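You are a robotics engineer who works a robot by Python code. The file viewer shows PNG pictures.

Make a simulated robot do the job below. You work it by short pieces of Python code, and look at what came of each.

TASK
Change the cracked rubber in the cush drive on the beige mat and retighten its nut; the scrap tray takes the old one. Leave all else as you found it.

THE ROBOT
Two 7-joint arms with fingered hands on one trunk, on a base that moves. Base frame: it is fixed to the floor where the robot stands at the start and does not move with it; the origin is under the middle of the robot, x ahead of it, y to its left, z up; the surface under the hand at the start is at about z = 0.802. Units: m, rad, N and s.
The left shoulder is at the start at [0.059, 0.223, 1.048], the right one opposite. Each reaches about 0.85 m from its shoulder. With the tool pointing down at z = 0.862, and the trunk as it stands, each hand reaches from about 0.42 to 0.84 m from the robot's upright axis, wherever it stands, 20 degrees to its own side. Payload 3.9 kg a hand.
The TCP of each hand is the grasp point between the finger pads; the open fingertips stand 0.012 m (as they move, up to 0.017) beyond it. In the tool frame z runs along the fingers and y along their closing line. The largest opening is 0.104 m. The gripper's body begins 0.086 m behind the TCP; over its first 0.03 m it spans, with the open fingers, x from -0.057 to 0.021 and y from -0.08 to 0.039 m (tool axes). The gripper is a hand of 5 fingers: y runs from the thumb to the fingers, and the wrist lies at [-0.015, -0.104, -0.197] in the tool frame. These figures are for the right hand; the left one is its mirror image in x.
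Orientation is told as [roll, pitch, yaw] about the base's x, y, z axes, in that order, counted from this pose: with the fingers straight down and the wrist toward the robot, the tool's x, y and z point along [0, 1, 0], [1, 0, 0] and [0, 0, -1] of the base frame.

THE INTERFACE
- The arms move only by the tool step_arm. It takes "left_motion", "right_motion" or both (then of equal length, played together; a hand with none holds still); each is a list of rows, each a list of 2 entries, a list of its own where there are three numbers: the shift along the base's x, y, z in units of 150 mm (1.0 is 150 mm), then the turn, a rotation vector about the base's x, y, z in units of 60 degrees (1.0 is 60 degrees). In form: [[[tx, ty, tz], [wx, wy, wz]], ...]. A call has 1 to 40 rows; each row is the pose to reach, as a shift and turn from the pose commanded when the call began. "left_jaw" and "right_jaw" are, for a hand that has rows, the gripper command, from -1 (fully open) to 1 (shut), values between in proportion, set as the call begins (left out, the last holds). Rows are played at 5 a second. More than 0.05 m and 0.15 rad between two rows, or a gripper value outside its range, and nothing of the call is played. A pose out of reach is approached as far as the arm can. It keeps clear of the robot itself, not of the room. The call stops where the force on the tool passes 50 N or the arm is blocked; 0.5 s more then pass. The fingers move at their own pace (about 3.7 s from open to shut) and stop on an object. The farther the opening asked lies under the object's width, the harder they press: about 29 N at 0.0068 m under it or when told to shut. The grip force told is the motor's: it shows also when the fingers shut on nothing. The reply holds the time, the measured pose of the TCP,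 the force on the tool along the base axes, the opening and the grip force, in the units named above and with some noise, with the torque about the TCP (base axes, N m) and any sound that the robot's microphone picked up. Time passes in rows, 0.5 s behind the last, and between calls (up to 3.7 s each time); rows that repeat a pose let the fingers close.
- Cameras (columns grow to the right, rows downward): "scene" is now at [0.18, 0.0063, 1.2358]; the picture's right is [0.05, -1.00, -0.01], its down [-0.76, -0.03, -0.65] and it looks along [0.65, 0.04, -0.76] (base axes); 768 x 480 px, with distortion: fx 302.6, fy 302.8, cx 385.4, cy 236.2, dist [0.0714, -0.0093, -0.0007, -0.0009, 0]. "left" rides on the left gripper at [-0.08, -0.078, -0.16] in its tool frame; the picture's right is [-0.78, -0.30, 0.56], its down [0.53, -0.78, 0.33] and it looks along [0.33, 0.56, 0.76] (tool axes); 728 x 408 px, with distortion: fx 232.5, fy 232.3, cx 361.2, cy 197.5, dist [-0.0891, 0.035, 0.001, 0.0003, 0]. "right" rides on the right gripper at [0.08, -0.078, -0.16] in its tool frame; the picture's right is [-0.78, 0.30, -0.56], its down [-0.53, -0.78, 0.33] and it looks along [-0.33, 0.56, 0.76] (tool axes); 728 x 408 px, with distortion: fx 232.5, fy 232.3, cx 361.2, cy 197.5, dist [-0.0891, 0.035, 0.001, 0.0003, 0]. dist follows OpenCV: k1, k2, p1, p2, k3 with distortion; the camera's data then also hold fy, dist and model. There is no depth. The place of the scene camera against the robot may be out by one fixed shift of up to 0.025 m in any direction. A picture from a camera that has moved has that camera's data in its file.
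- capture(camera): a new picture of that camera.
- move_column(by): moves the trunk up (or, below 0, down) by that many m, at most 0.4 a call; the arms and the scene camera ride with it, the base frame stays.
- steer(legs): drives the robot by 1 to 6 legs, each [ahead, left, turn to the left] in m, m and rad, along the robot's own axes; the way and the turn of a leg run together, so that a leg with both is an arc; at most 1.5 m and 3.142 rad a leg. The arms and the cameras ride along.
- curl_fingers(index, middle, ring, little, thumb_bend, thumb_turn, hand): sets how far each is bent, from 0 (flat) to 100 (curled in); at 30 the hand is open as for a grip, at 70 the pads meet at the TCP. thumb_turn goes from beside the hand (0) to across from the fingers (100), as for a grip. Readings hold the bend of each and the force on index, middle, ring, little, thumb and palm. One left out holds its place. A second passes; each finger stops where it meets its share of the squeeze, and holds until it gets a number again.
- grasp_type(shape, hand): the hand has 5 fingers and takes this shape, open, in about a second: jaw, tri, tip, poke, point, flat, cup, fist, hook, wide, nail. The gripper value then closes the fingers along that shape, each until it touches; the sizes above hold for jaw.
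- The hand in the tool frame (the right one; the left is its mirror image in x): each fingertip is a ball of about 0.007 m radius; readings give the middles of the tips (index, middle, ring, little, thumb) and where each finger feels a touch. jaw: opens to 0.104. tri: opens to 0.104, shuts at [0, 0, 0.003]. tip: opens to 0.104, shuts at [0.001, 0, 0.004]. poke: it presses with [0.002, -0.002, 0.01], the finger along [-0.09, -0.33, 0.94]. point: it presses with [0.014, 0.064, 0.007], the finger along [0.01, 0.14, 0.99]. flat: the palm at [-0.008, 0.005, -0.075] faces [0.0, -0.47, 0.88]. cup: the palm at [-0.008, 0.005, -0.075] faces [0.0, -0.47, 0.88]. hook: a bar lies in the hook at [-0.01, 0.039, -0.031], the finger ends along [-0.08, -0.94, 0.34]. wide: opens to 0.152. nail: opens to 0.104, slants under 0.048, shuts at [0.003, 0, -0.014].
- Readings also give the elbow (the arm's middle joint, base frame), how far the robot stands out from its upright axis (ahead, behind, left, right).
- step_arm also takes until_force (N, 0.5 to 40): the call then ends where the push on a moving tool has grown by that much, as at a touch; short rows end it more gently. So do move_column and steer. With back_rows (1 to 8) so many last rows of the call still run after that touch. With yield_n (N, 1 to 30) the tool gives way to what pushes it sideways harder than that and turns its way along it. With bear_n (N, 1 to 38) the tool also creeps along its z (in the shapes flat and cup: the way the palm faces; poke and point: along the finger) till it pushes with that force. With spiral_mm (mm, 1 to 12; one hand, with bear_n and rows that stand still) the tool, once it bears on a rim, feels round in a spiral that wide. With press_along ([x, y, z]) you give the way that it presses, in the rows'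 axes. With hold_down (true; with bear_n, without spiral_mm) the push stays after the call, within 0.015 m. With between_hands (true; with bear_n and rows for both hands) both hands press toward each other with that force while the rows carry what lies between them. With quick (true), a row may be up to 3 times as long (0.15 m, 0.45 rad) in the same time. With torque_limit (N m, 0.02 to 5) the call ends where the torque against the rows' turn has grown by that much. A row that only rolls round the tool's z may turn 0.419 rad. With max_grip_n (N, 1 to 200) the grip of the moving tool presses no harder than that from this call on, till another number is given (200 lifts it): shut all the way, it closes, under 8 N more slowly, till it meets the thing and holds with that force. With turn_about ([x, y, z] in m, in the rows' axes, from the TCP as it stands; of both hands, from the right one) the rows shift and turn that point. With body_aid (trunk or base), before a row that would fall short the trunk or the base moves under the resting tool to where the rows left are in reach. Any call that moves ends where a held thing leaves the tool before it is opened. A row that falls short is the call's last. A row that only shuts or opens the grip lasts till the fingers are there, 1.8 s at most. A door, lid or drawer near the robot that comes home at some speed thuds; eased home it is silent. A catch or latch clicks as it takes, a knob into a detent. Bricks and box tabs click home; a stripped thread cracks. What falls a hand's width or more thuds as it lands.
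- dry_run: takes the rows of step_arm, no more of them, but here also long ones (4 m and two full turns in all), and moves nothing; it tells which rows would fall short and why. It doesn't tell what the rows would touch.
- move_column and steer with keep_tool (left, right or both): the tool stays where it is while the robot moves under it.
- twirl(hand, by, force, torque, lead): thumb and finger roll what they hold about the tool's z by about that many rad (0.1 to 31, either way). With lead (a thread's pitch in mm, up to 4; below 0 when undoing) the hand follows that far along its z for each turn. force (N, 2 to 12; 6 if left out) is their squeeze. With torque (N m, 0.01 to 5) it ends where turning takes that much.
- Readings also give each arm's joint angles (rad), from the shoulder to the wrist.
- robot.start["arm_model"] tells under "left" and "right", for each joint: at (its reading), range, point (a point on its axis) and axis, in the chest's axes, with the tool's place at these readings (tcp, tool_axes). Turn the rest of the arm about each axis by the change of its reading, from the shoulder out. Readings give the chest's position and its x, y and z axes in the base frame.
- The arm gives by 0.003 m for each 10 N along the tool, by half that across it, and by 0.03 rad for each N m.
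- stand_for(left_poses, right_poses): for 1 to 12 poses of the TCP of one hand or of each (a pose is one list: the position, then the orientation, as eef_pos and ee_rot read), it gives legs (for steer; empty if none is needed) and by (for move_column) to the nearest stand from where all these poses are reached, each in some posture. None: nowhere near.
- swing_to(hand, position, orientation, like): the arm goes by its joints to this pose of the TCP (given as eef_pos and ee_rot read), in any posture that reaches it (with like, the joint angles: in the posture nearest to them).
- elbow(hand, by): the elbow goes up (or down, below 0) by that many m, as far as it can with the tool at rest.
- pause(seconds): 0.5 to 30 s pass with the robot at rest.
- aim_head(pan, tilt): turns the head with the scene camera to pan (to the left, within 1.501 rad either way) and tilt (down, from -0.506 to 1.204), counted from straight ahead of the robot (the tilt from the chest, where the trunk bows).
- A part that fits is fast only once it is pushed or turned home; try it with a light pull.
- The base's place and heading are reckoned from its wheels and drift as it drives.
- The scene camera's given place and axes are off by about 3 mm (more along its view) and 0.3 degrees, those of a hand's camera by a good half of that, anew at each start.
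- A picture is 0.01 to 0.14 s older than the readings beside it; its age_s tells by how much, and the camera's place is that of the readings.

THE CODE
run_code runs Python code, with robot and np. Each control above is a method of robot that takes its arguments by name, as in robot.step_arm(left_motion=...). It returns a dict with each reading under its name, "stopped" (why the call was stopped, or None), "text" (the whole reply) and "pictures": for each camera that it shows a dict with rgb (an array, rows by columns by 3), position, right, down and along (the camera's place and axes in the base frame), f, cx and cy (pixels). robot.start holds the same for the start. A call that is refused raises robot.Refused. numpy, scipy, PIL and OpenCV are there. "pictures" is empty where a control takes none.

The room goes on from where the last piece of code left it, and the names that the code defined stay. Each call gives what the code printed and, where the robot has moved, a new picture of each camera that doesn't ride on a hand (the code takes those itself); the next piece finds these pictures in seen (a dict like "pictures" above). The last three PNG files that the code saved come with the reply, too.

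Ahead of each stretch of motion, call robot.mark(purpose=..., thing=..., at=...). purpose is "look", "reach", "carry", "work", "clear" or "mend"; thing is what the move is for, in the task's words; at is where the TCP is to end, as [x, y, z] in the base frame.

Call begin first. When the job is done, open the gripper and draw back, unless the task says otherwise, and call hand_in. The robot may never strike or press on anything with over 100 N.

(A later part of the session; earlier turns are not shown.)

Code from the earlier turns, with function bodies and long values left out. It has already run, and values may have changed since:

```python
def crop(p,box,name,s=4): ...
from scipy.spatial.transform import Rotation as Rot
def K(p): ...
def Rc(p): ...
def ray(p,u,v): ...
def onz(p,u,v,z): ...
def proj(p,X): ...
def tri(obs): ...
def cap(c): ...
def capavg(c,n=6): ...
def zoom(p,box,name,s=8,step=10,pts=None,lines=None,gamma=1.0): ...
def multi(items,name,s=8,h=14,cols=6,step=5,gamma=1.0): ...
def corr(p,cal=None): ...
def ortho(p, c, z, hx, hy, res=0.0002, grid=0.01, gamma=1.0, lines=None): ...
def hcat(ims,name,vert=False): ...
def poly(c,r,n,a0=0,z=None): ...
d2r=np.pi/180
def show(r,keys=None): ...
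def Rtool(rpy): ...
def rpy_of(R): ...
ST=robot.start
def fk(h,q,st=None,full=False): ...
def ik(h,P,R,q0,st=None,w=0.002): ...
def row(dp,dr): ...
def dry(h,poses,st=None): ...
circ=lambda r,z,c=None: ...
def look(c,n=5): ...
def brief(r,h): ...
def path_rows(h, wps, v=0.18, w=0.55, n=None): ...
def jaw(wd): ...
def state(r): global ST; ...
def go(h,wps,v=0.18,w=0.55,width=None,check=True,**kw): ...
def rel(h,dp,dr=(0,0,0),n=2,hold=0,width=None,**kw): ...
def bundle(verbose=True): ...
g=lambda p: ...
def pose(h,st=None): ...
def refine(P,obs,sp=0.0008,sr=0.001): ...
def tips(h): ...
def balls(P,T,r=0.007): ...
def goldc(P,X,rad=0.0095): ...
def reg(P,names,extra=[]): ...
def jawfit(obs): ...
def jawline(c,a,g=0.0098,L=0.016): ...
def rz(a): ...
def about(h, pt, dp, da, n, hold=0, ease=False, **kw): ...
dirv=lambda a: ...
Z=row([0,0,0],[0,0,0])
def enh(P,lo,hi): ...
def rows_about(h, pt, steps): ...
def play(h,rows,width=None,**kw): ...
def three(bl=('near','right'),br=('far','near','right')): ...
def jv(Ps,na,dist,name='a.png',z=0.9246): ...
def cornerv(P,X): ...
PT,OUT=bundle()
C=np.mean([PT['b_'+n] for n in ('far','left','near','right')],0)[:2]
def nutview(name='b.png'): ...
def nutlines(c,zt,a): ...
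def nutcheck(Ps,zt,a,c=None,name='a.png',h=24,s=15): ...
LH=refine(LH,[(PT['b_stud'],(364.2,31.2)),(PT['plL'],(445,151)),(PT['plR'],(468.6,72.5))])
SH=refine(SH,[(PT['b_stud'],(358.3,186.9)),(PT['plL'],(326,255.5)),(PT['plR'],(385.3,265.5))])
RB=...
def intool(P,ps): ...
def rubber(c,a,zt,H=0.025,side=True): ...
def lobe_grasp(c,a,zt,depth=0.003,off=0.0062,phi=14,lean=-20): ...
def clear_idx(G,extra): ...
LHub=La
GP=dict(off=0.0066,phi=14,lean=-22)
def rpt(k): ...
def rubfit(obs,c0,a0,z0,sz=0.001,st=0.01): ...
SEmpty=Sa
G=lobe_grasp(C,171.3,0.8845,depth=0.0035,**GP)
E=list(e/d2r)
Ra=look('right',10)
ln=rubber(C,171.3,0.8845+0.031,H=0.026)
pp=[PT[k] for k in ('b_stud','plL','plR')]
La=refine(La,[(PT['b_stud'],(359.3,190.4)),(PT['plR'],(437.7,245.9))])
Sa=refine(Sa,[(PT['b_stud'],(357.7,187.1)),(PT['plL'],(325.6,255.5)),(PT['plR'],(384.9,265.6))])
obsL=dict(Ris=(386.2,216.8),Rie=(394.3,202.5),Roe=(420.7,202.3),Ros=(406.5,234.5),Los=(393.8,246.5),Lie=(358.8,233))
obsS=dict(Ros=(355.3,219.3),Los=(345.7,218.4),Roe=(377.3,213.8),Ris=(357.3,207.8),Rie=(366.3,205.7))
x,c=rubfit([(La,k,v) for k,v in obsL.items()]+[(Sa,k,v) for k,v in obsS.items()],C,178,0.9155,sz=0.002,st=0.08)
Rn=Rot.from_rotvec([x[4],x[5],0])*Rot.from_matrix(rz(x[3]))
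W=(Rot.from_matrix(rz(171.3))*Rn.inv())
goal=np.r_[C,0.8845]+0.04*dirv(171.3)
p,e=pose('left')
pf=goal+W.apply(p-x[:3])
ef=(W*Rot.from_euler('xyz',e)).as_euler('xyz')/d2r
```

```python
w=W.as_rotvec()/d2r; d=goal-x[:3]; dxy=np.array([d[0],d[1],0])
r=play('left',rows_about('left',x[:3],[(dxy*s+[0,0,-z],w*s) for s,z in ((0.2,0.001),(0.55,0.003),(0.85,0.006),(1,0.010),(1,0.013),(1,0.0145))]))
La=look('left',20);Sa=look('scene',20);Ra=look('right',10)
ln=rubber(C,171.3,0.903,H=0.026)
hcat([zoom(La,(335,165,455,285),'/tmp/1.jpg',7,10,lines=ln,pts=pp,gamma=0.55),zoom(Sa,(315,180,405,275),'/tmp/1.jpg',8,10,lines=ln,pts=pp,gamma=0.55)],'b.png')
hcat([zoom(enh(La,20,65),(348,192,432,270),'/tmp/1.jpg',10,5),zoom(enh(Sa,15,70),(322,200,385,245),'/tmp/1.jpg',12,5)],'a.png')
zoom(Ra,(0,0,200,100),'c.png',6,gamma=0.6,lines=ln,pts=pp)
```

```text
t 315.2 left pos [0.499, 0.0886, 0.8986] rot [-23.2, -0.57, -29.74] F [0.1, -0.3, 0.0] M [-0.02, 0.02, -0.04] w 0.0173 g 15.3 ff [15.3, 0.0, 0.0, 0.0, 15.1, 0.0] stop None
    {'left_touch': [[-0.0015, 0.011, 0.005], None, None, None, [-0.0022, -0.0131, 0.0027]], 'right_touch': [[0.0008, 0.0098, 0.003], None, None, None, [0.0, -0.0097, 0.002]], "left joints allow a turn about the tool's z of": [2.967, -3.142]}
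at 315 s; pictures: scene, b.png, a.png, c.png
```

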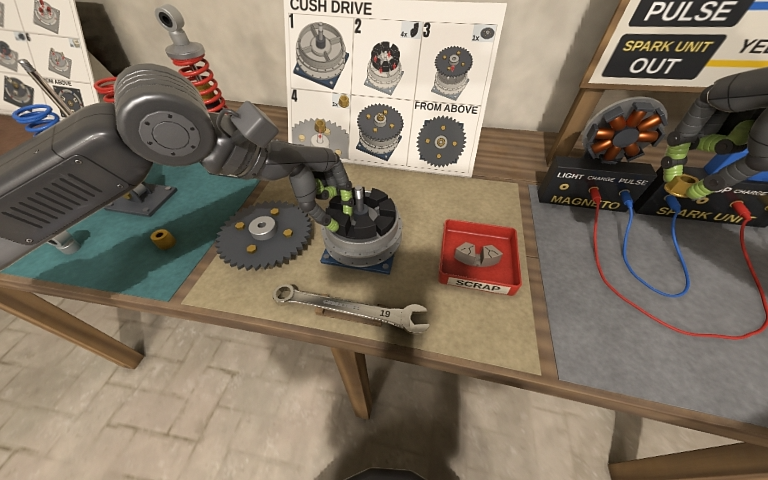

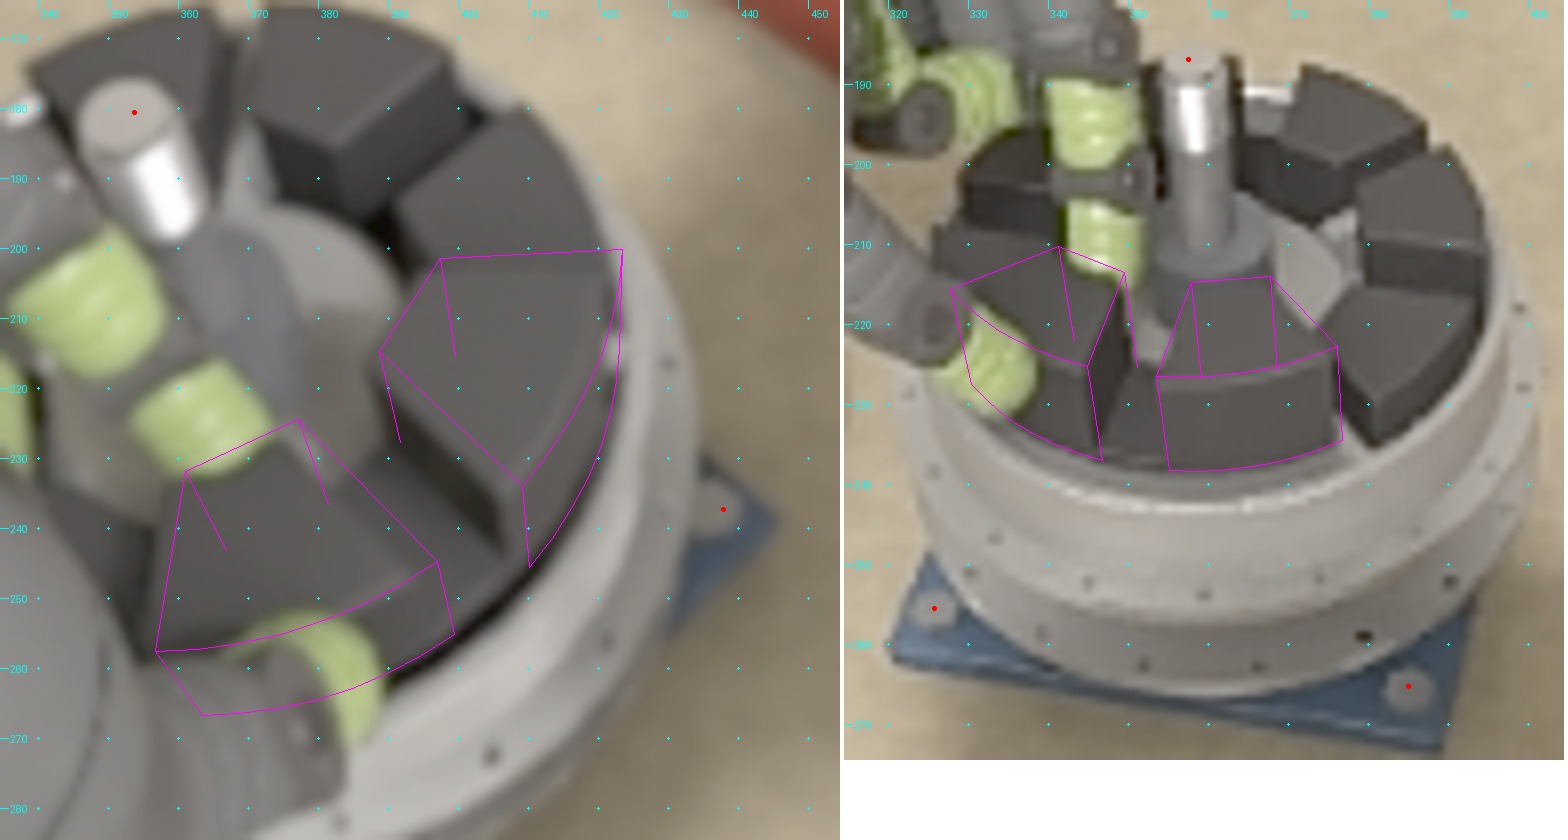

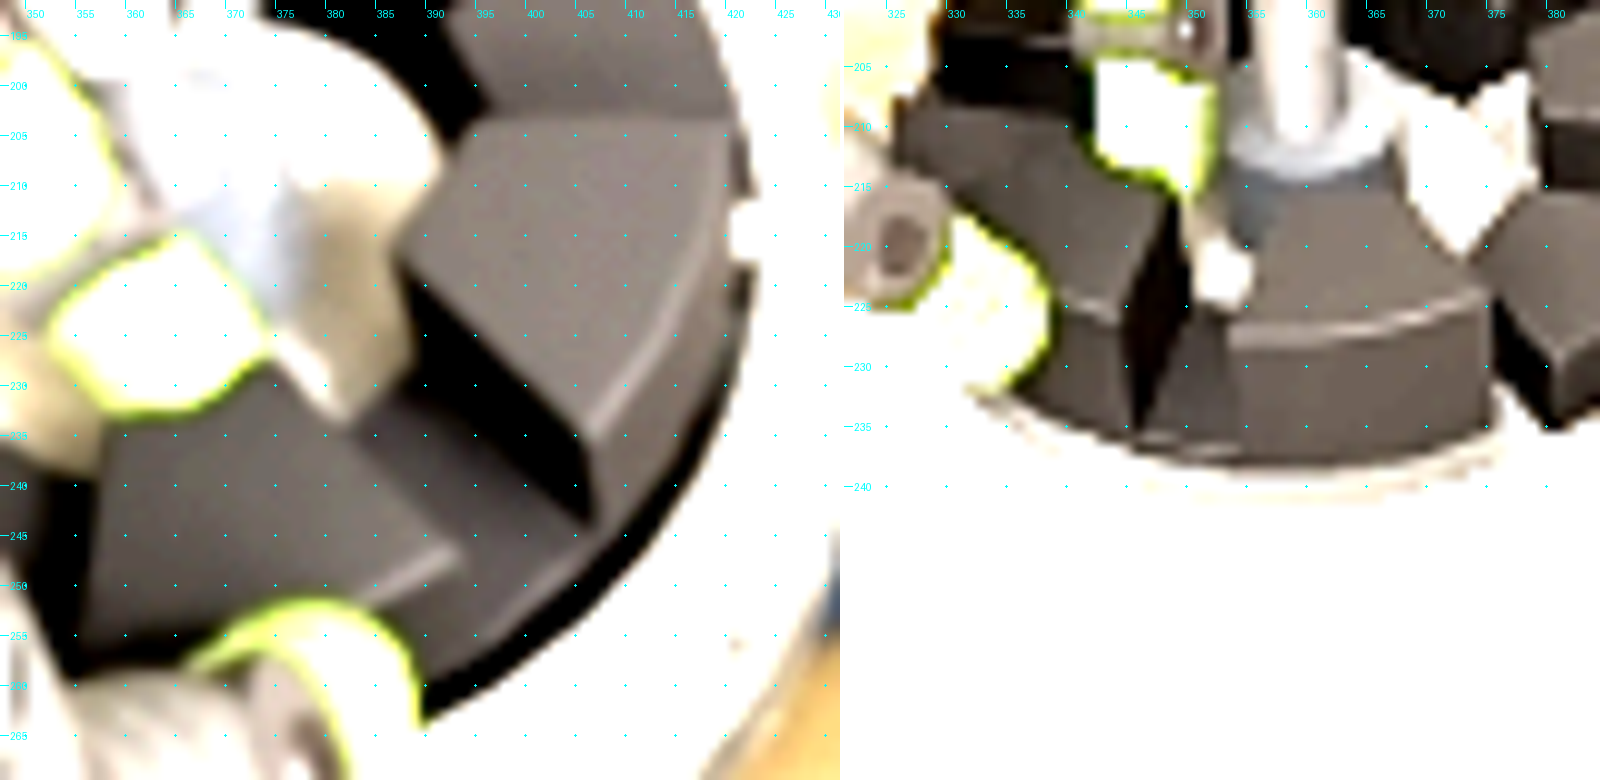

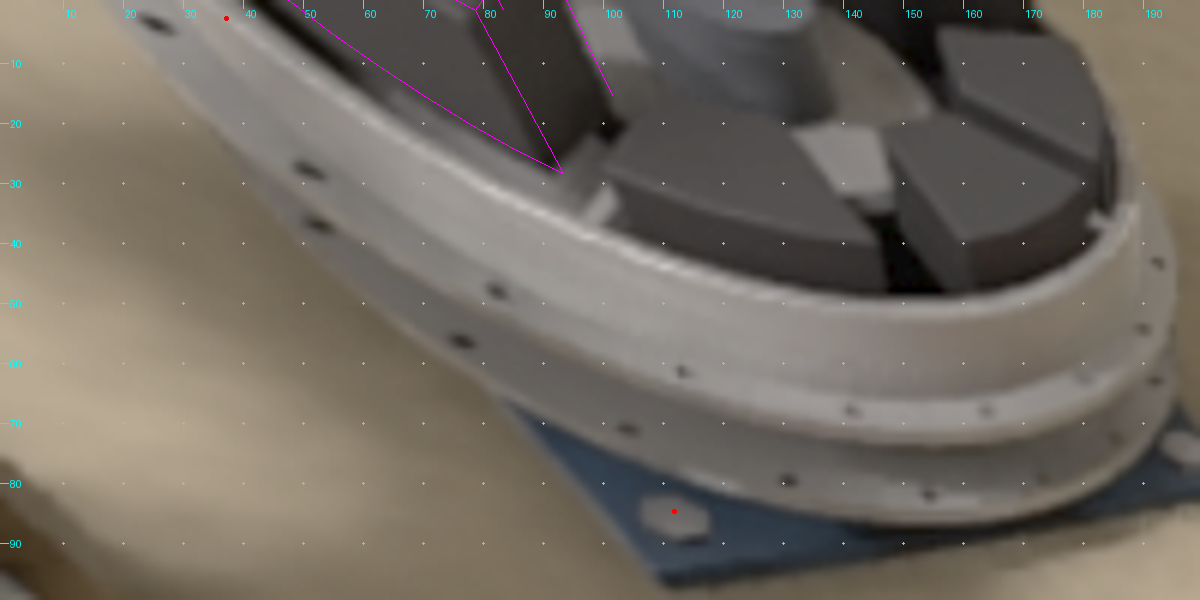

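```python
La=refine(La,[(PT['b_stud'],(352.5,180.9)),(PT['plR'],(436.7,237.6))]); Sa=refine(Sa,[(PT['b_stud'],(357.7,187.1)),(PT['plL'],(325.6,255.5)),(PT['plR'],(384.9,265.6))])
obsL=dict(Ris=(386.2,217.3),Rie=(394.5,203.2),Roe=(420.7,203.2),Ros=(406.3,235.3),Los=(393.5,247.2),Lie=(358.5,233.2))
obsS=dict(Ros=(353.3,227.8),Los=(344.6,226.2),Roe=(375.2,224.2),Ris=(357.4,215.8),Rie=(367,215.4))
x,c=rubfit([(La,k,v) for k,v in obsL.items()]+[(Sa,k,v) for k,v in obsS.items()],C,171,0.901,sz=0.002,st=0.08)
print(goal-x[:3])
# the old rubber's seat, by the same kind of fit
xo,co=rubfit([(LH,k,v[0]) for k,v in RB.items() if k[0]!='c']+[(SH,k,v[1]) for k,v in RB.items() if k[0]!='c'],C,171,0.8845,sz=0.002,st=0.01); print(goal)
```

```text
refine [-0.0007 -0.0007  0.0001 -0.0004  0.0003 -0.0001] [-0.   0.1  0.2 -0.1]
refine [ 0.0001 -0.      0.0001 -0.0002 -0.0001  0.0001] [-0.2 -0.   0.1  0.1  0.1 -0.1]
mid [0.4937 0.0694 0.9   ] centre [0.5332 0.0631 0.9   ] ang 170.92 tilt [ 0.5 -1. ] res [-0.1 -0.5  0.4  0.5 -0.3 -0.1 -0.3  0.8  0.4 -0.6  0.1  0.1 -0.2 -0.1
 -0.2  0.1  0.2 -0.1  0.  -0.   0.3 -0.3]
[-0.00113861 -0.00104924 -0.01548724]
mid [0.4923 0.0686 0.8848] centre [0.5318 0.0626 0.8848] ang 171.39 tilt [-0.9 -0.6] res [ 0.5  0.3  0.3  0.1 -0.2 -0.7  0.1  0.5 -0.2 -0.7  1.3  1.1 -0.2  0.3
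  0.2 -0.3  0.2  0.1  0.7 -0.3  0.1 -0.2  0.1 -0.4  0.1  0.3 -0.  -0.8
 -0.5 -1.2 -0.4 -0.6]
[0.49256328 0.06839483 0.8845    ]
at 315 s; pictures: none, as the robot has not moved
```

```python
o=np.array([-0.0014,-0.0009,0])
r=play('left',[row(o*s+[0,0,-z],[0,0,0.3*d2r*s]) for s,z in ((1,0.0),(1,0.001),(1,0.003),(1,0.006),(1,0.009),(1,0.012),(1,0.014),(1,0.0155),(1,0.017))],until_force=5)
La=look('left',12);Sa=look('scene',12);Ra=look('right',10)
ln=rubber(C,171.3,0.8848,side=False)
hcat([zoom(La,(335,155,455,275),'/tmp/1.jpg',7,10,lines=ln,pts=pp,gamma=0.55),zoom(Sa,(315,180,405,275),'/tmp/1.jpg',8,10,lines=ln,pts=pp,gamma=0.55)],'b.png')
zoom(Ra,(0,0,200,100),'c.png',6,gamma=0.6,lines=ln,pts=pp);print(pose('left'))
```

```text
t 317.1 left pos [0.4992, 0.088, 0.8931] rot [-23.2, -0.69, -29.62] F [1.2, 1.2, 1.5] M [-0.03, 0.0, 0.03] w 0.0173 g 15.4 ff [16.2, 0.0, 0.0, 0.0, 14.8, 0.0] stop stopped in row 7 (left hand): the force on the tool changed by as much as was asked; the commanded pose now lies on the row's line, as far along as the tool got
    {'left_touch': [[-0.001, 0.011, 0.004], None, None, None, [-0.0007, -0.0132, 0.003]], 'right_touch': [[0.0016, 0.0083, 0.0028], None, None, None, [0.0014, -0.0102, 0.0016]], "left joints allow a turn about the tool's z of": [3.142, -3.142], 'stopped in row 7 (left hand)': "the force on the tool changed by as much as was asked; the commanded pose now lies on the row's line, as far along as the tool got"}
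(array([0.49882853, 0.08809969, 0.89343608]), array([-0.405, -0.012, -0.517]))
at 317 s; pictures: scene, b.png, c.png
```

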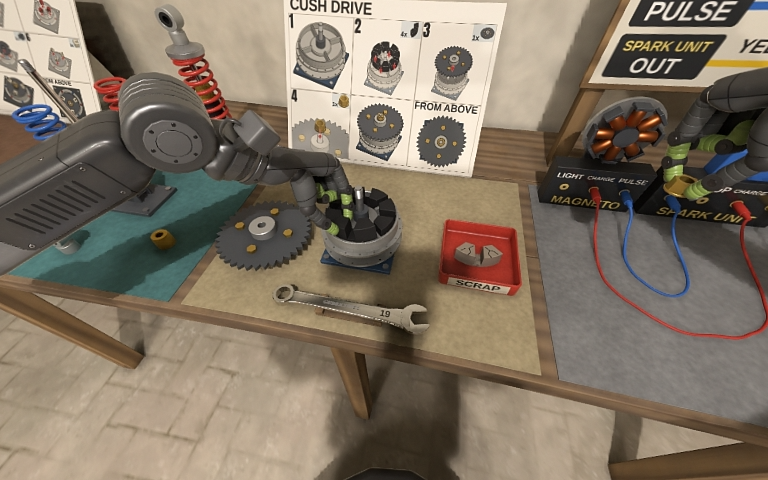

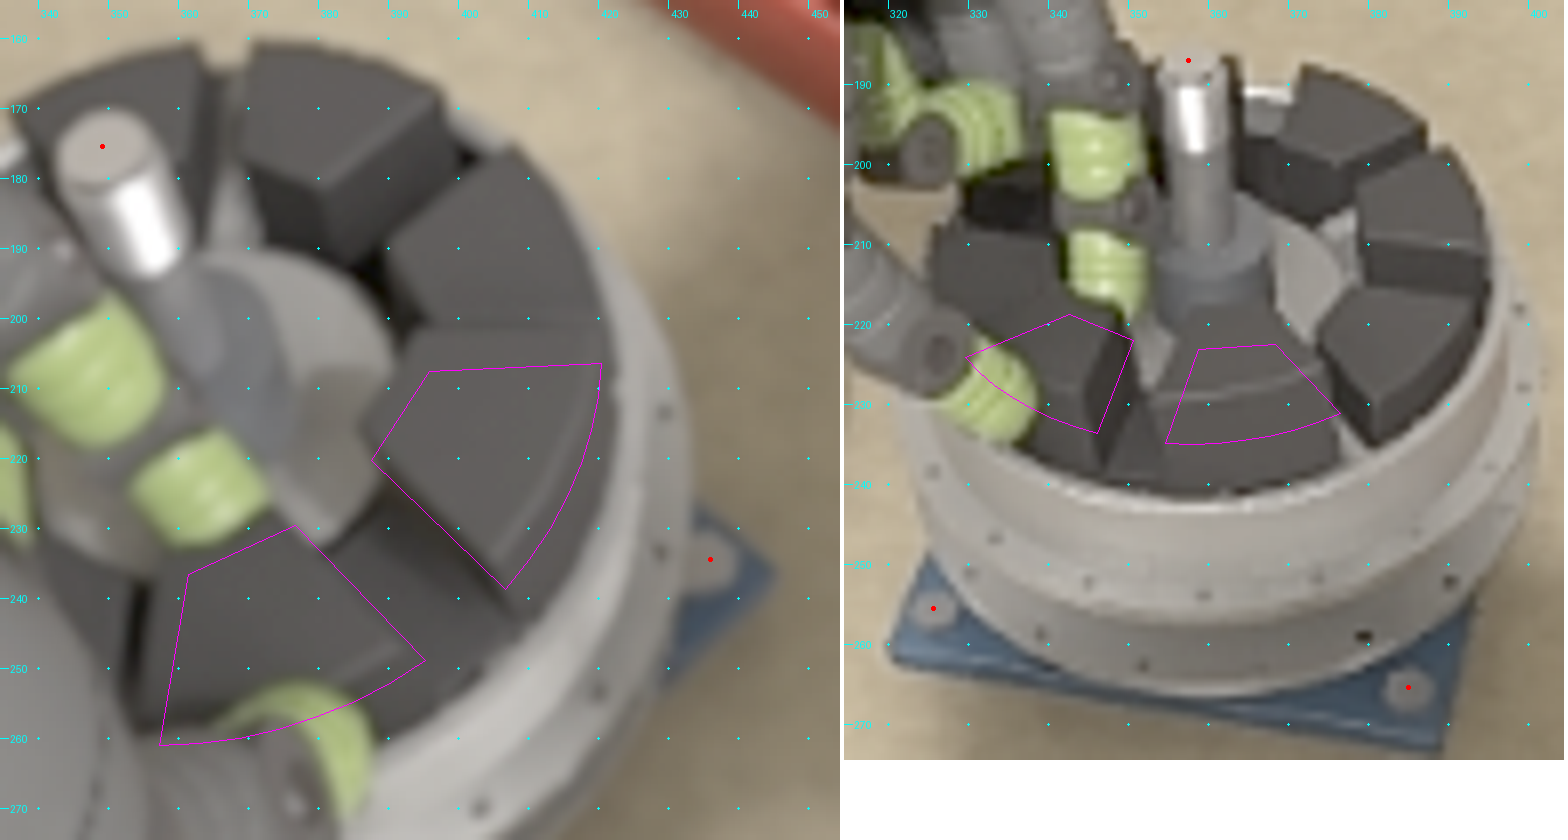

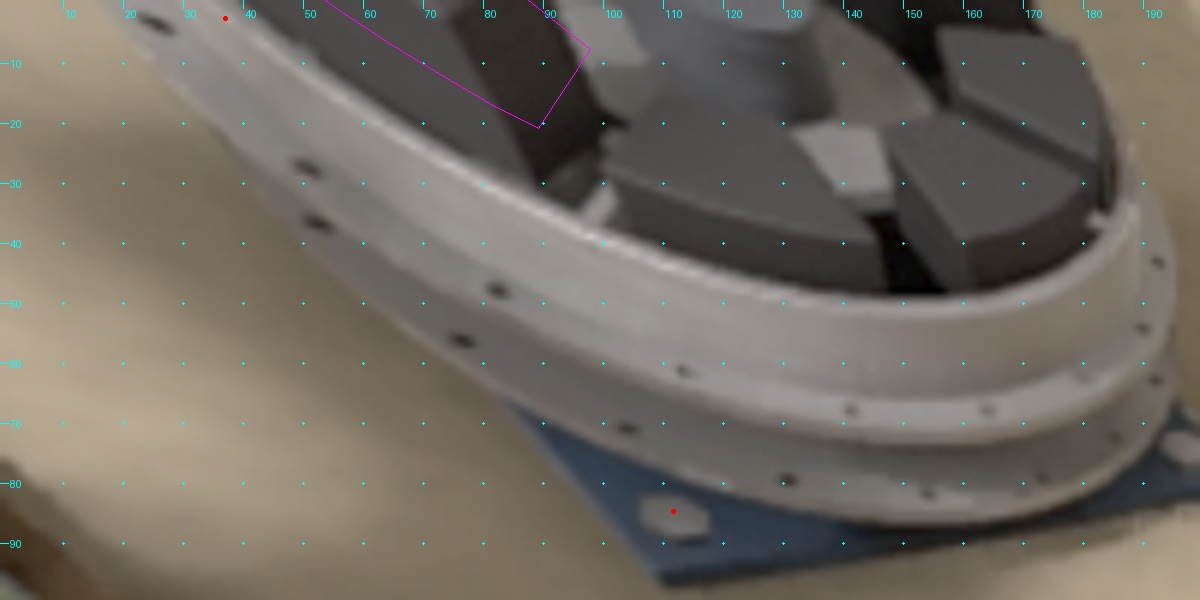

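```python
La=look('left',25);Sa=look('scene',25)
La=refine(La,[(PT['b_stud'],(349.2,175.6)),(PT['plR'],(435.9,234.4))]); Sa=refine(Sa,[(PT['b_stud'],(357.7,187.1)),(PT['plL'],(325.6,255.5)),(PT['plR'],(384.9,265.6))])
hcat([zoom(enh(La,20,65),(348,192,432,270),'/tmp/1.jpg',10,5),zoom(enh(Sa,15,70),(322,200,385,250),'/tmp/1.jpg',12,5)],'a.png')
def vanes(z,t=0.002):
    return [[np.r_[C,z]+rr*dirv(a)+s*t*dirv(a+90) for rr,s in ((0.029,1),(0.057,1),(0.057,-1),(0.029,-1),(0.029,1))] for a in (126.3,216.3,36.3,306.3)]
ln=vanes(0.8725)+[circ(0.057,0.8735),circ(0.029,0.868)]
SEm=refine(SEmpty,[(PT['b_stud'],(357.7,187.1))])
hcat([zoom(SEm,(318,195,398,255),'/tmp/1.jpg',10,10,lines=ln,gamma=0.8),zoom(LHub,(345,150,440,265),'/tmp/1.jpg',7,10,lines=ln,gamma=0.6)],'b.png')
```

```text
refine [-0.0001  0.      0.0002  0.      0.0001 -0.    ] [-0.  -0.1  0.1  0.1]
refine [ 0.0001 -0.      0.     -0.0001 -0.0001  0.0001] [-0.2 -0.   0.1  0.1  0.1 -0.1]
refine [-0.0001  0.0002 -0.0001  0.0001  0.0001  0.0001] [-0.1  0.1]
at 317 s; pictures: a.png, b.png
```

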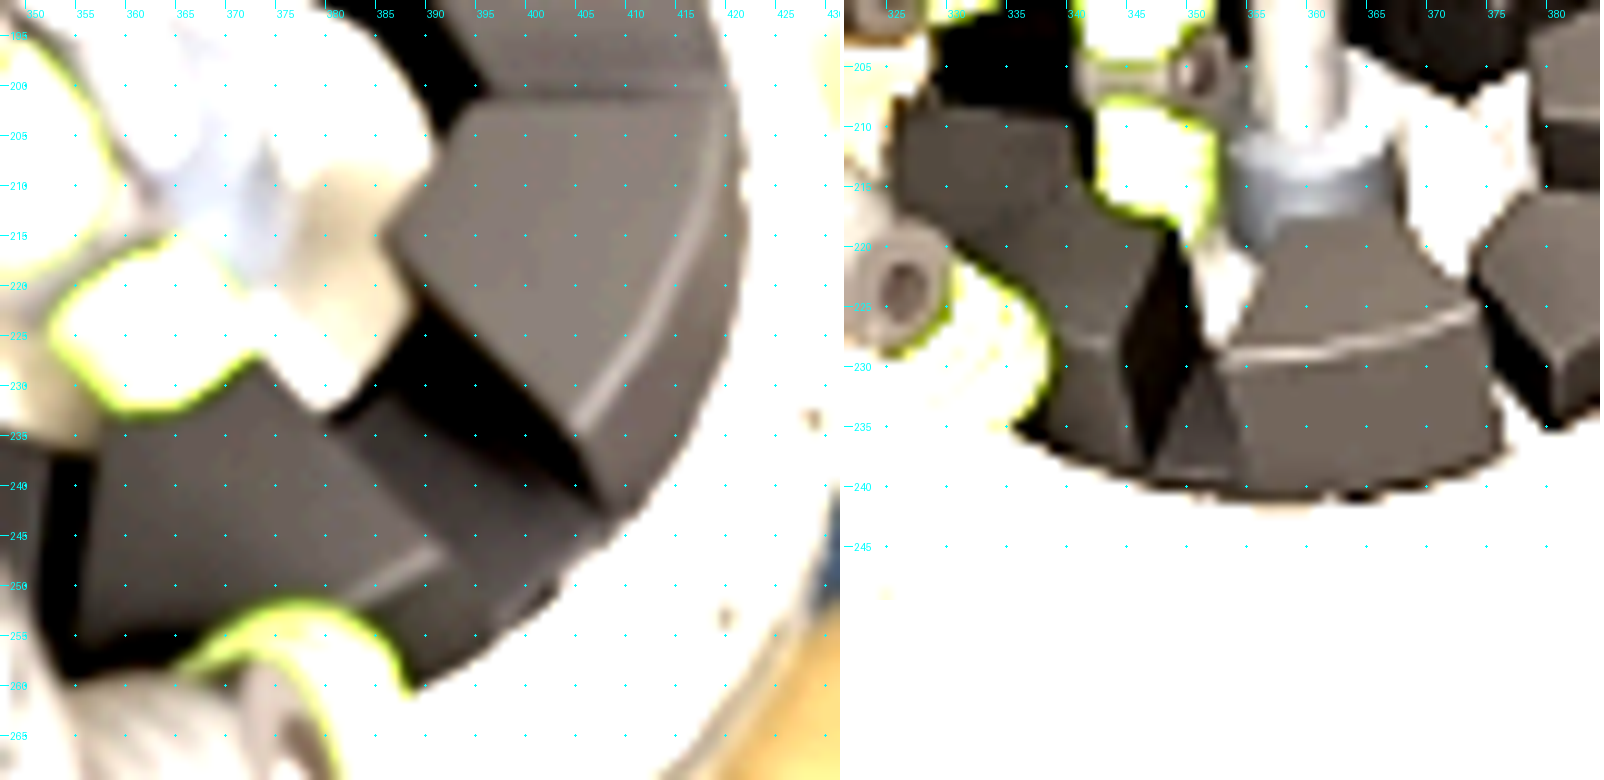

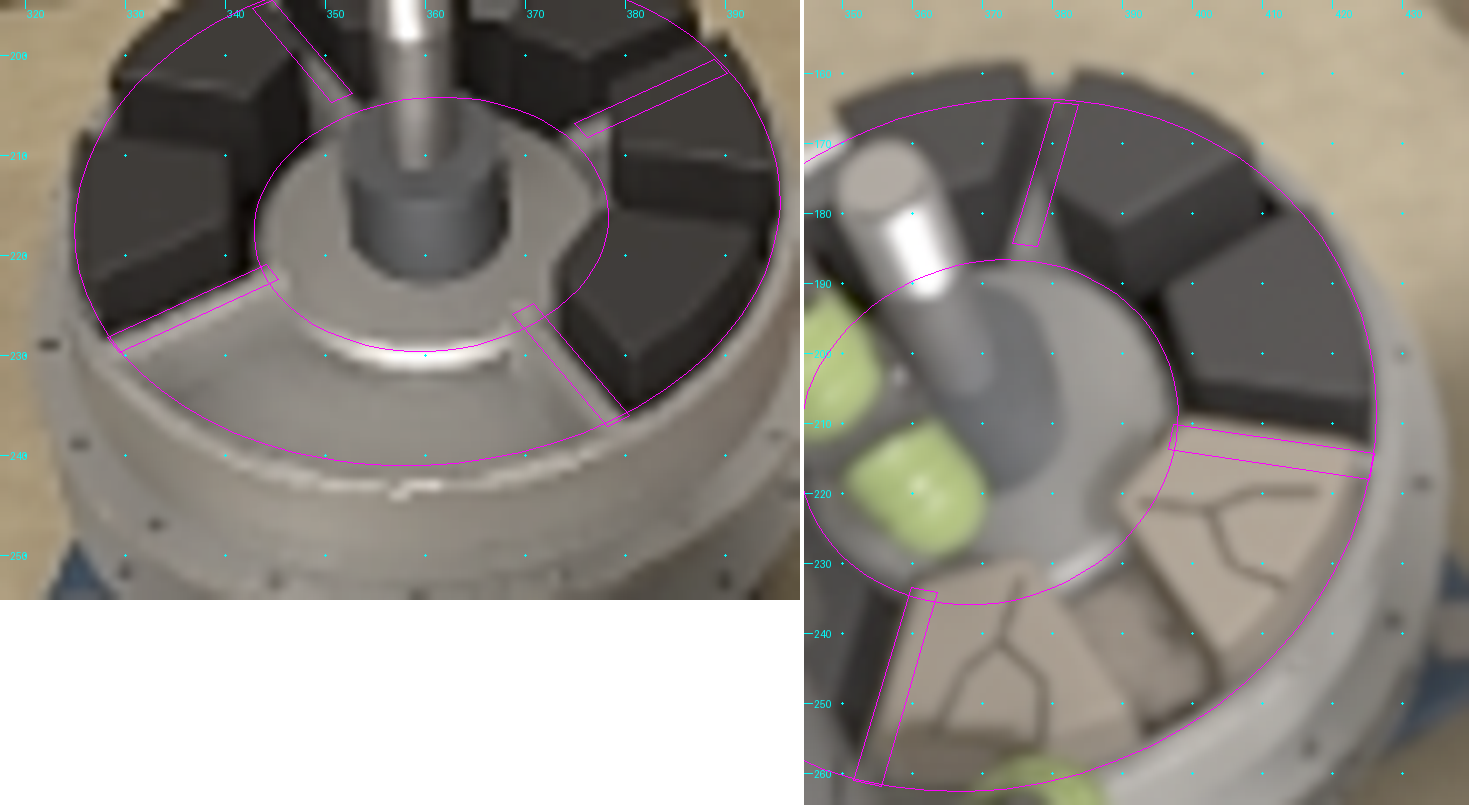

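```python
obsL=dict(Ris=(385.2,215.6),Rie=(394.2,201.3),Roe=(420.3,201.2),Ros=(404.8,234.8),Los=(392,247),Lie=(357.5,233))
obsS=dict(Ros=(352.8,229.6),Los=(344.3,228.6),Roe=(374.6,225.3),Ris=(357.5,217.6),Rie=(366.8,216.7))
x,c=rubfit([(La,k,v) for k,v in obsL.items()]+[(Sa,k,v) for k,v in obsS.items()],C,171,0.896,sz=0.002,st=0.1)
def bottoms(x):
    Rn=Rot.from_rotvec([x[4],x[5],0])*Rot.from_matrix(rz(x[3]))
    for k in ('Loe','Lie','Lis','Los','Ros','Ris','Rie','Roe'):
        X=x[:3]+Rn.apply(rpt(k)-[0.04,0,0.026]); d=X-np.r_[C,0]
        print(k,'z',X[2].round(4),'r',np.hypot(*d[:2]).round(4),'to vane',(d@dirv(216.3 if k[0]=='L' else 126.3)).round(4),'shift',(d-rz(171.3)@rpt(k))[:2].round(4))
bottoms(x); p,e=pose('left'); print(clear_idx(np.r_[p,e/d2r],-0.0028),tips('left')[[0,4]])
```

```text
mid [0.4923 0.0701 0.8964] centre [0.5317 0.0629 0.8964] ang 169.65 tilt [-4.6 -0.4] res [-0.1 -0.1  0.   0.3 -0.2 -0.4 -0.1  0.6  0.4 -0.8  0.1 -0.3 -0.4  0.2
 -0.4  0.2  0.   0.  -0.4  0.3  0.1  0.1]
Loe z 0.8676 r 0.0538 to vane 0.0029 shift [ 0.001  -0.0006]
Lie z 0.8692 r 0.0323 to vane 0.0042 shift [ 0.0005 -0.0009]
Lis z 0.8702 r 0.0309 to vane 0.0174 shift [ 0.0001 -0.0007]
Los z 0.8697 r 0.0548 to vane 0.0339 shift [ 0.0002 -0.    ]
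Ros z 0.8707 r 0.0552 to vane 0.0342 shift [-0.0002  0.0001]
Ris z 0.8712 r 0.0315 to vane 0.0168 shift [-0.0003 -0.0006]
Rie z 0.8724 r 0.0342 to vane 0.004 shift [-0.0007 -0.0006]
Roe z 0.8733 r 0.0559 to vane 0.0039 shift [-0.0011 -0.    ]
[[0.0065, 0.0058], [0.0098, 0.0044], [0.032, 0.0049]] [[0.51188667 0.07822772 0.89095225]
 [0.48292396 0.09507317 0.89106228]]
at 317 s; pictures: none, as the robot has not moved
```

```python
Rn=Rot.from_rotvec([x[4],x[5],0])*Rot.from_matrix(rz(x[3])); pb=x[:3]+Rn.apply([0,0,-0.026])
o=np.array([0.0005,0.0003,0]); wy=np.array([0,0,2.0]); wr=np.array([4.5,0,0])
steps=[(o+[0,0,0.001],wy*0.6),(o+[0,0,0.001],wy),(o+[0,0,0.0005],wy+0.4*wr),(o+[0,0,-0.001],wy+0.8*wr),(o+[0,0,-0.003],wy+wr)]+[(o+[0,0,-z],wy+wr) for z in (0.0055,0.008,0.010,0.0115,0.013)]
r=play('left',rows_about('left',pb,steps),until_force=5)
def rubview():
    La=look('left',20);Sa=look('scene',20);Ra=look('right',10)
    ln=rubber(C,171.3,0.8848,side=False)
    hcat([zoom(La,(335,155,455,275),'/tmp/1.jpg',7,10,lines=ln,pts=pp,gamma=0.55),zoom(Sa,(315,180,405,275),'/tmp/1.jpg',8,10,lines=ln,pts=pp,gamma=0.55)],'b.png')
    hcat([zoom(enh(La,20,65),(348,192,432,270),'/tmp/1.jpg',10,5),zoom(enh(Sa,15,70),(322,200,385,250),'/tmp/1.jpg',12,5)],'a.png')
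    zoom(Ra,(0,0,200,100),'c.png',6,gamma=0.6,lines=ln,pts=pp);print(pose('left')); return La,Sa,Ra
La,Sa,Ra=rubview()
```

```text
t 319.9 left pos [0.4972, 0.0852, 0.8834] rot [-19.37, 1.26, -27.39] F [0.7, 1.6, 2.0] M [-0.02, -0.07, 0.0] w 0.0175 g 15.0 ff [15.2, 0.0, 0.0, 0.0, 15.2, 0.0] stop stopped in row 10 (left hand): the force on the tool changed by as much as was asked; the commanded pose now lies on the row's line, as far along as the tool got
    {'left_touch': [[-0.001, 0.0112, 0.0041], None, None, None, [-0.0016, -0.014, 0.0033]], 'right_touch': [[0.0015, 0.0086, 0.0026], None, None, None, [0.0019, -0.01, 0.0009]], "left joints allow a turn about the tool's z of": [3.142, -2.967], 'stopped in row 10 (left hand)': "the force on the tool changed by as much as was asked; the commanded pose now lies on the row's line, as far along as the tool got"}
(array([0.49717936, 0.08587704, 0.88366457]), array([-0.338,  0.022, -0.478]))
at 320 s; pictures: scene, b.png, a.png, c.png
```

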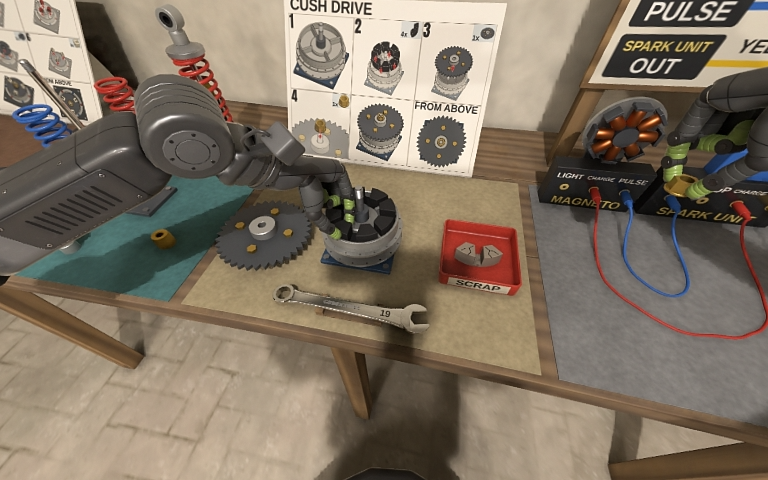

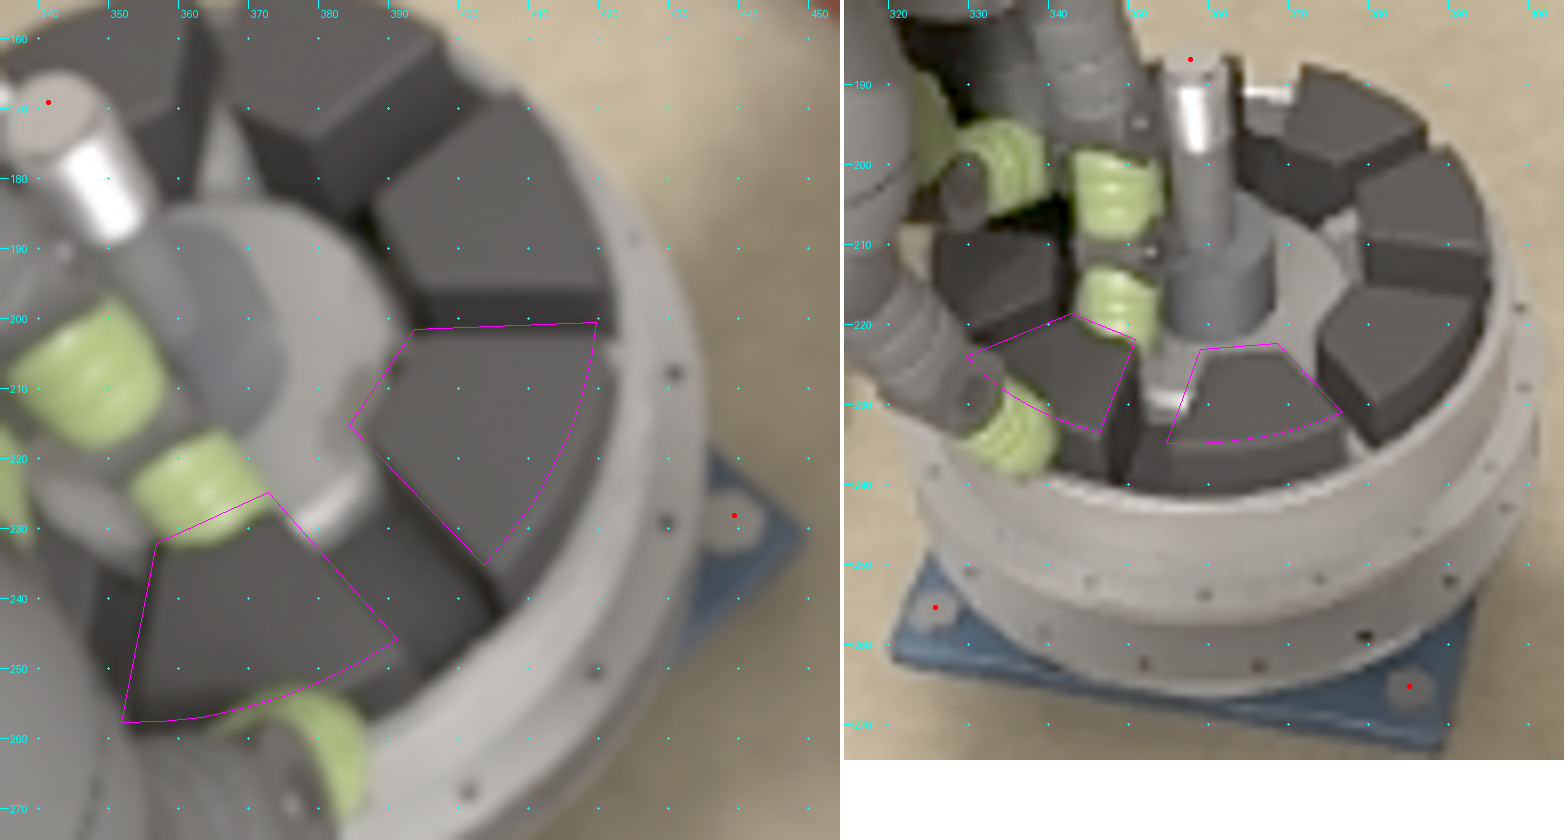

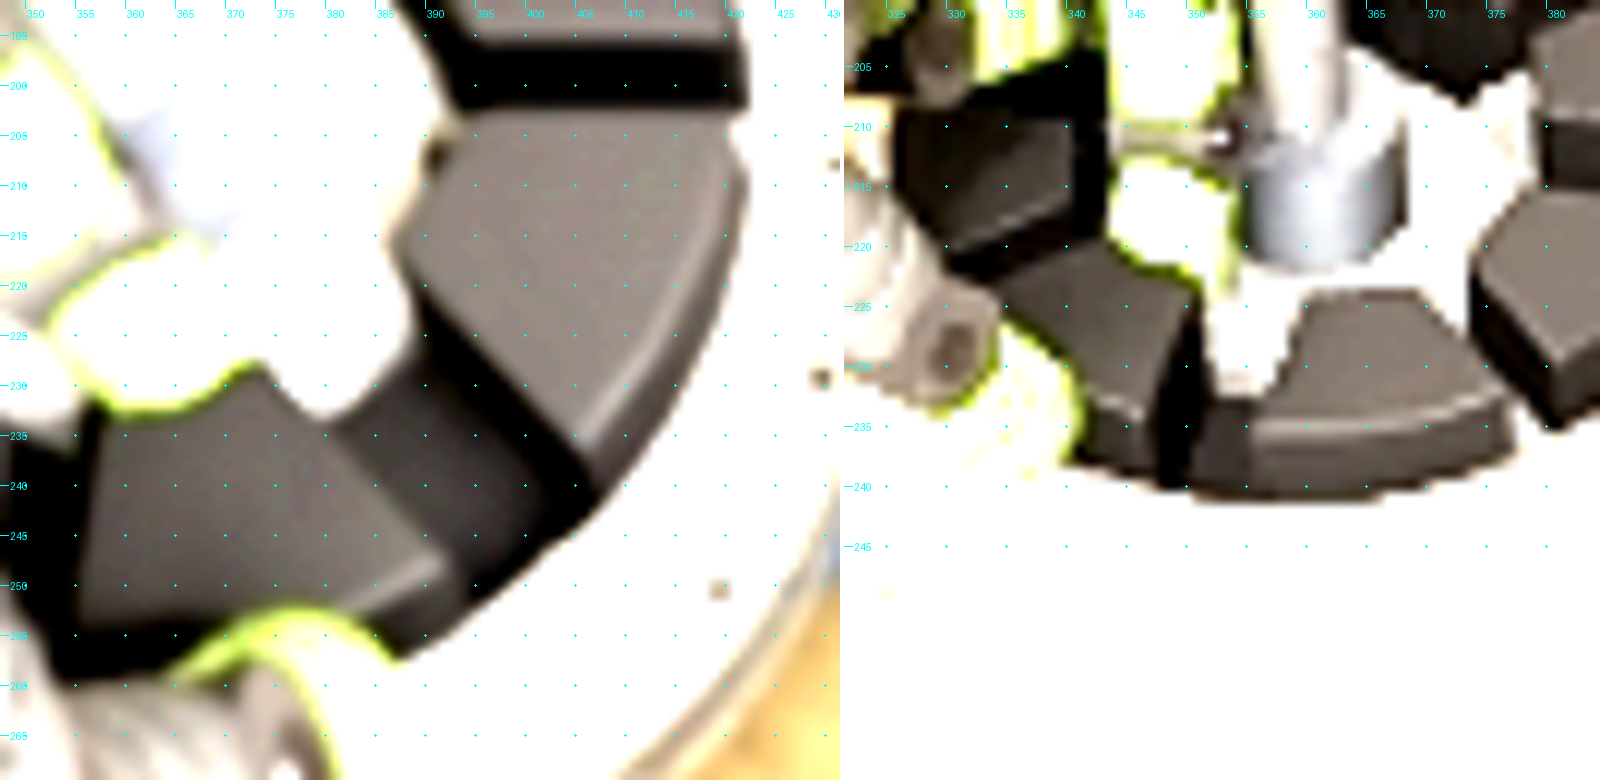

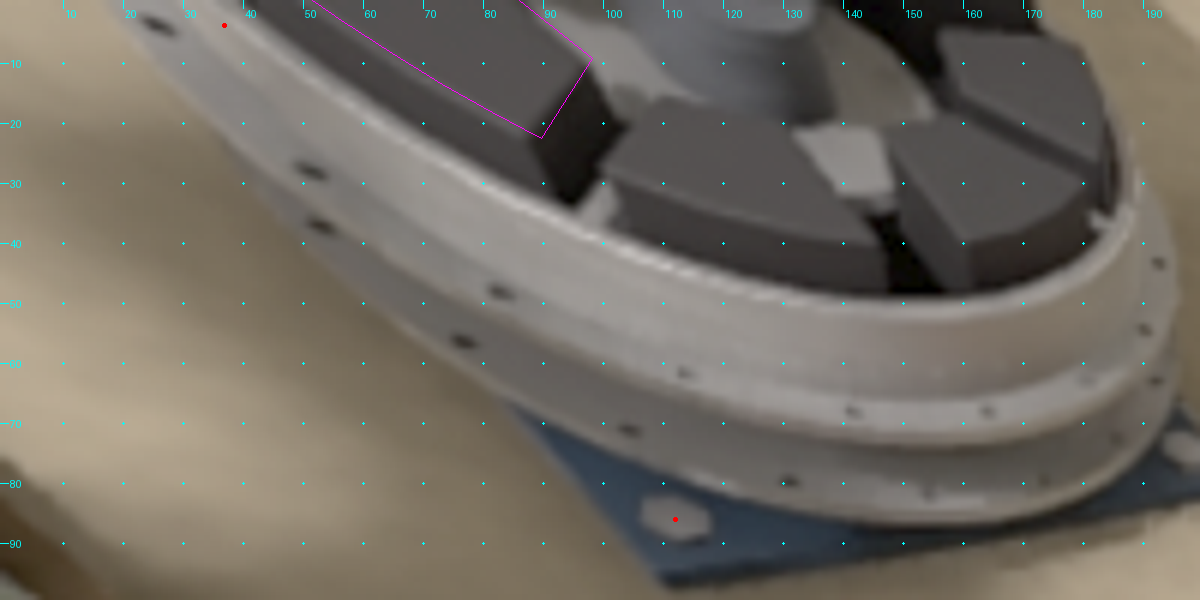

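```python
robot.mark(purpose='work',thing='new rubber',at=list(pose('left')[0]))
r=play('left',[Z]*4,bear_n=8,press_along=[0,0,-1])
robot.mark(purpose='clear',thing='new rubber',at=[0.49,0.11,0.94])
o=0.0012*dirv(152.6)+[0,0.0005,0]
r=play('left',[row(o*s,[0,0,0]) for s in (0.3,0.7,1)],width=0.0275)
print(r['left_fingertips'],tips('left')[[0,4]].round(4))
La,Sa,Ra=rubview()
```

```text
t 320.9 left pos [0.4983, 0.0859, 0.8842] rot [-19.25, 1.38, -27.39] F [-1.0, 2.4, 7.8] M [-0.05, -0.01, -0.01] w 0.0177 g 15.2 ff [15.1, 0.0, 0.0, 0.0, 16.7, 0.1] stop None
    {'left_mean force': [-0.01, 1.92, 5.58], 'left_touch': [[-0.0013, 0.0112, 0.0039], None, None, None, [-0.0008, -0.0141, 0.004]], 'right_mean force': [0.11, 0.05, -0.02], 'right_touch': [[0.0009, 0.0089, 0.0037], None, None, None, [0.0007, -0.0105, 0.0016]], "left joints allow a turn about the tool's z of": [3.142, -2.967]}
t 323.5 left pos [0.4953, 0.0869, 0.8801] rot [-19.25, 1.26, -27.5] F [-2.5, 1.7, 3.7] M [-0.1, -0.11, 0.03] w 0.0296 g 0.0 ff [6.7, 0.0, 0.1, 0.1, 0.0, 0.1] stop None
    {'left_touch': [[-0.0022, 0.032, -0.0053], None, None, None, None], 'right_touch': [[0.0013, 0.009, 0.0024], None, None, None, [0.0016, -0.0096, 0.0013]], "left joints allow a turn about the tool's z of": [3.142, -2.967]}
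[[-0.0004, 0.0184, 0.0033], [0.0081, -0.0015, -0.0589], [0.0253, -0.0049, -0.0654], [0.0374, -0.0046, -0.0716], [-0.0014, -0.022, 0.0034]] [[0.5102 0.0769 0.8768]
 [0.474  0.0947 0.8779]]
(array([0.4946487 , 0.08665835, 0.8801381 ]), array([-0.336,  0.022, -0.48 ]))
at 323 s; pictures: scene, b.png, a.png, c.png
```

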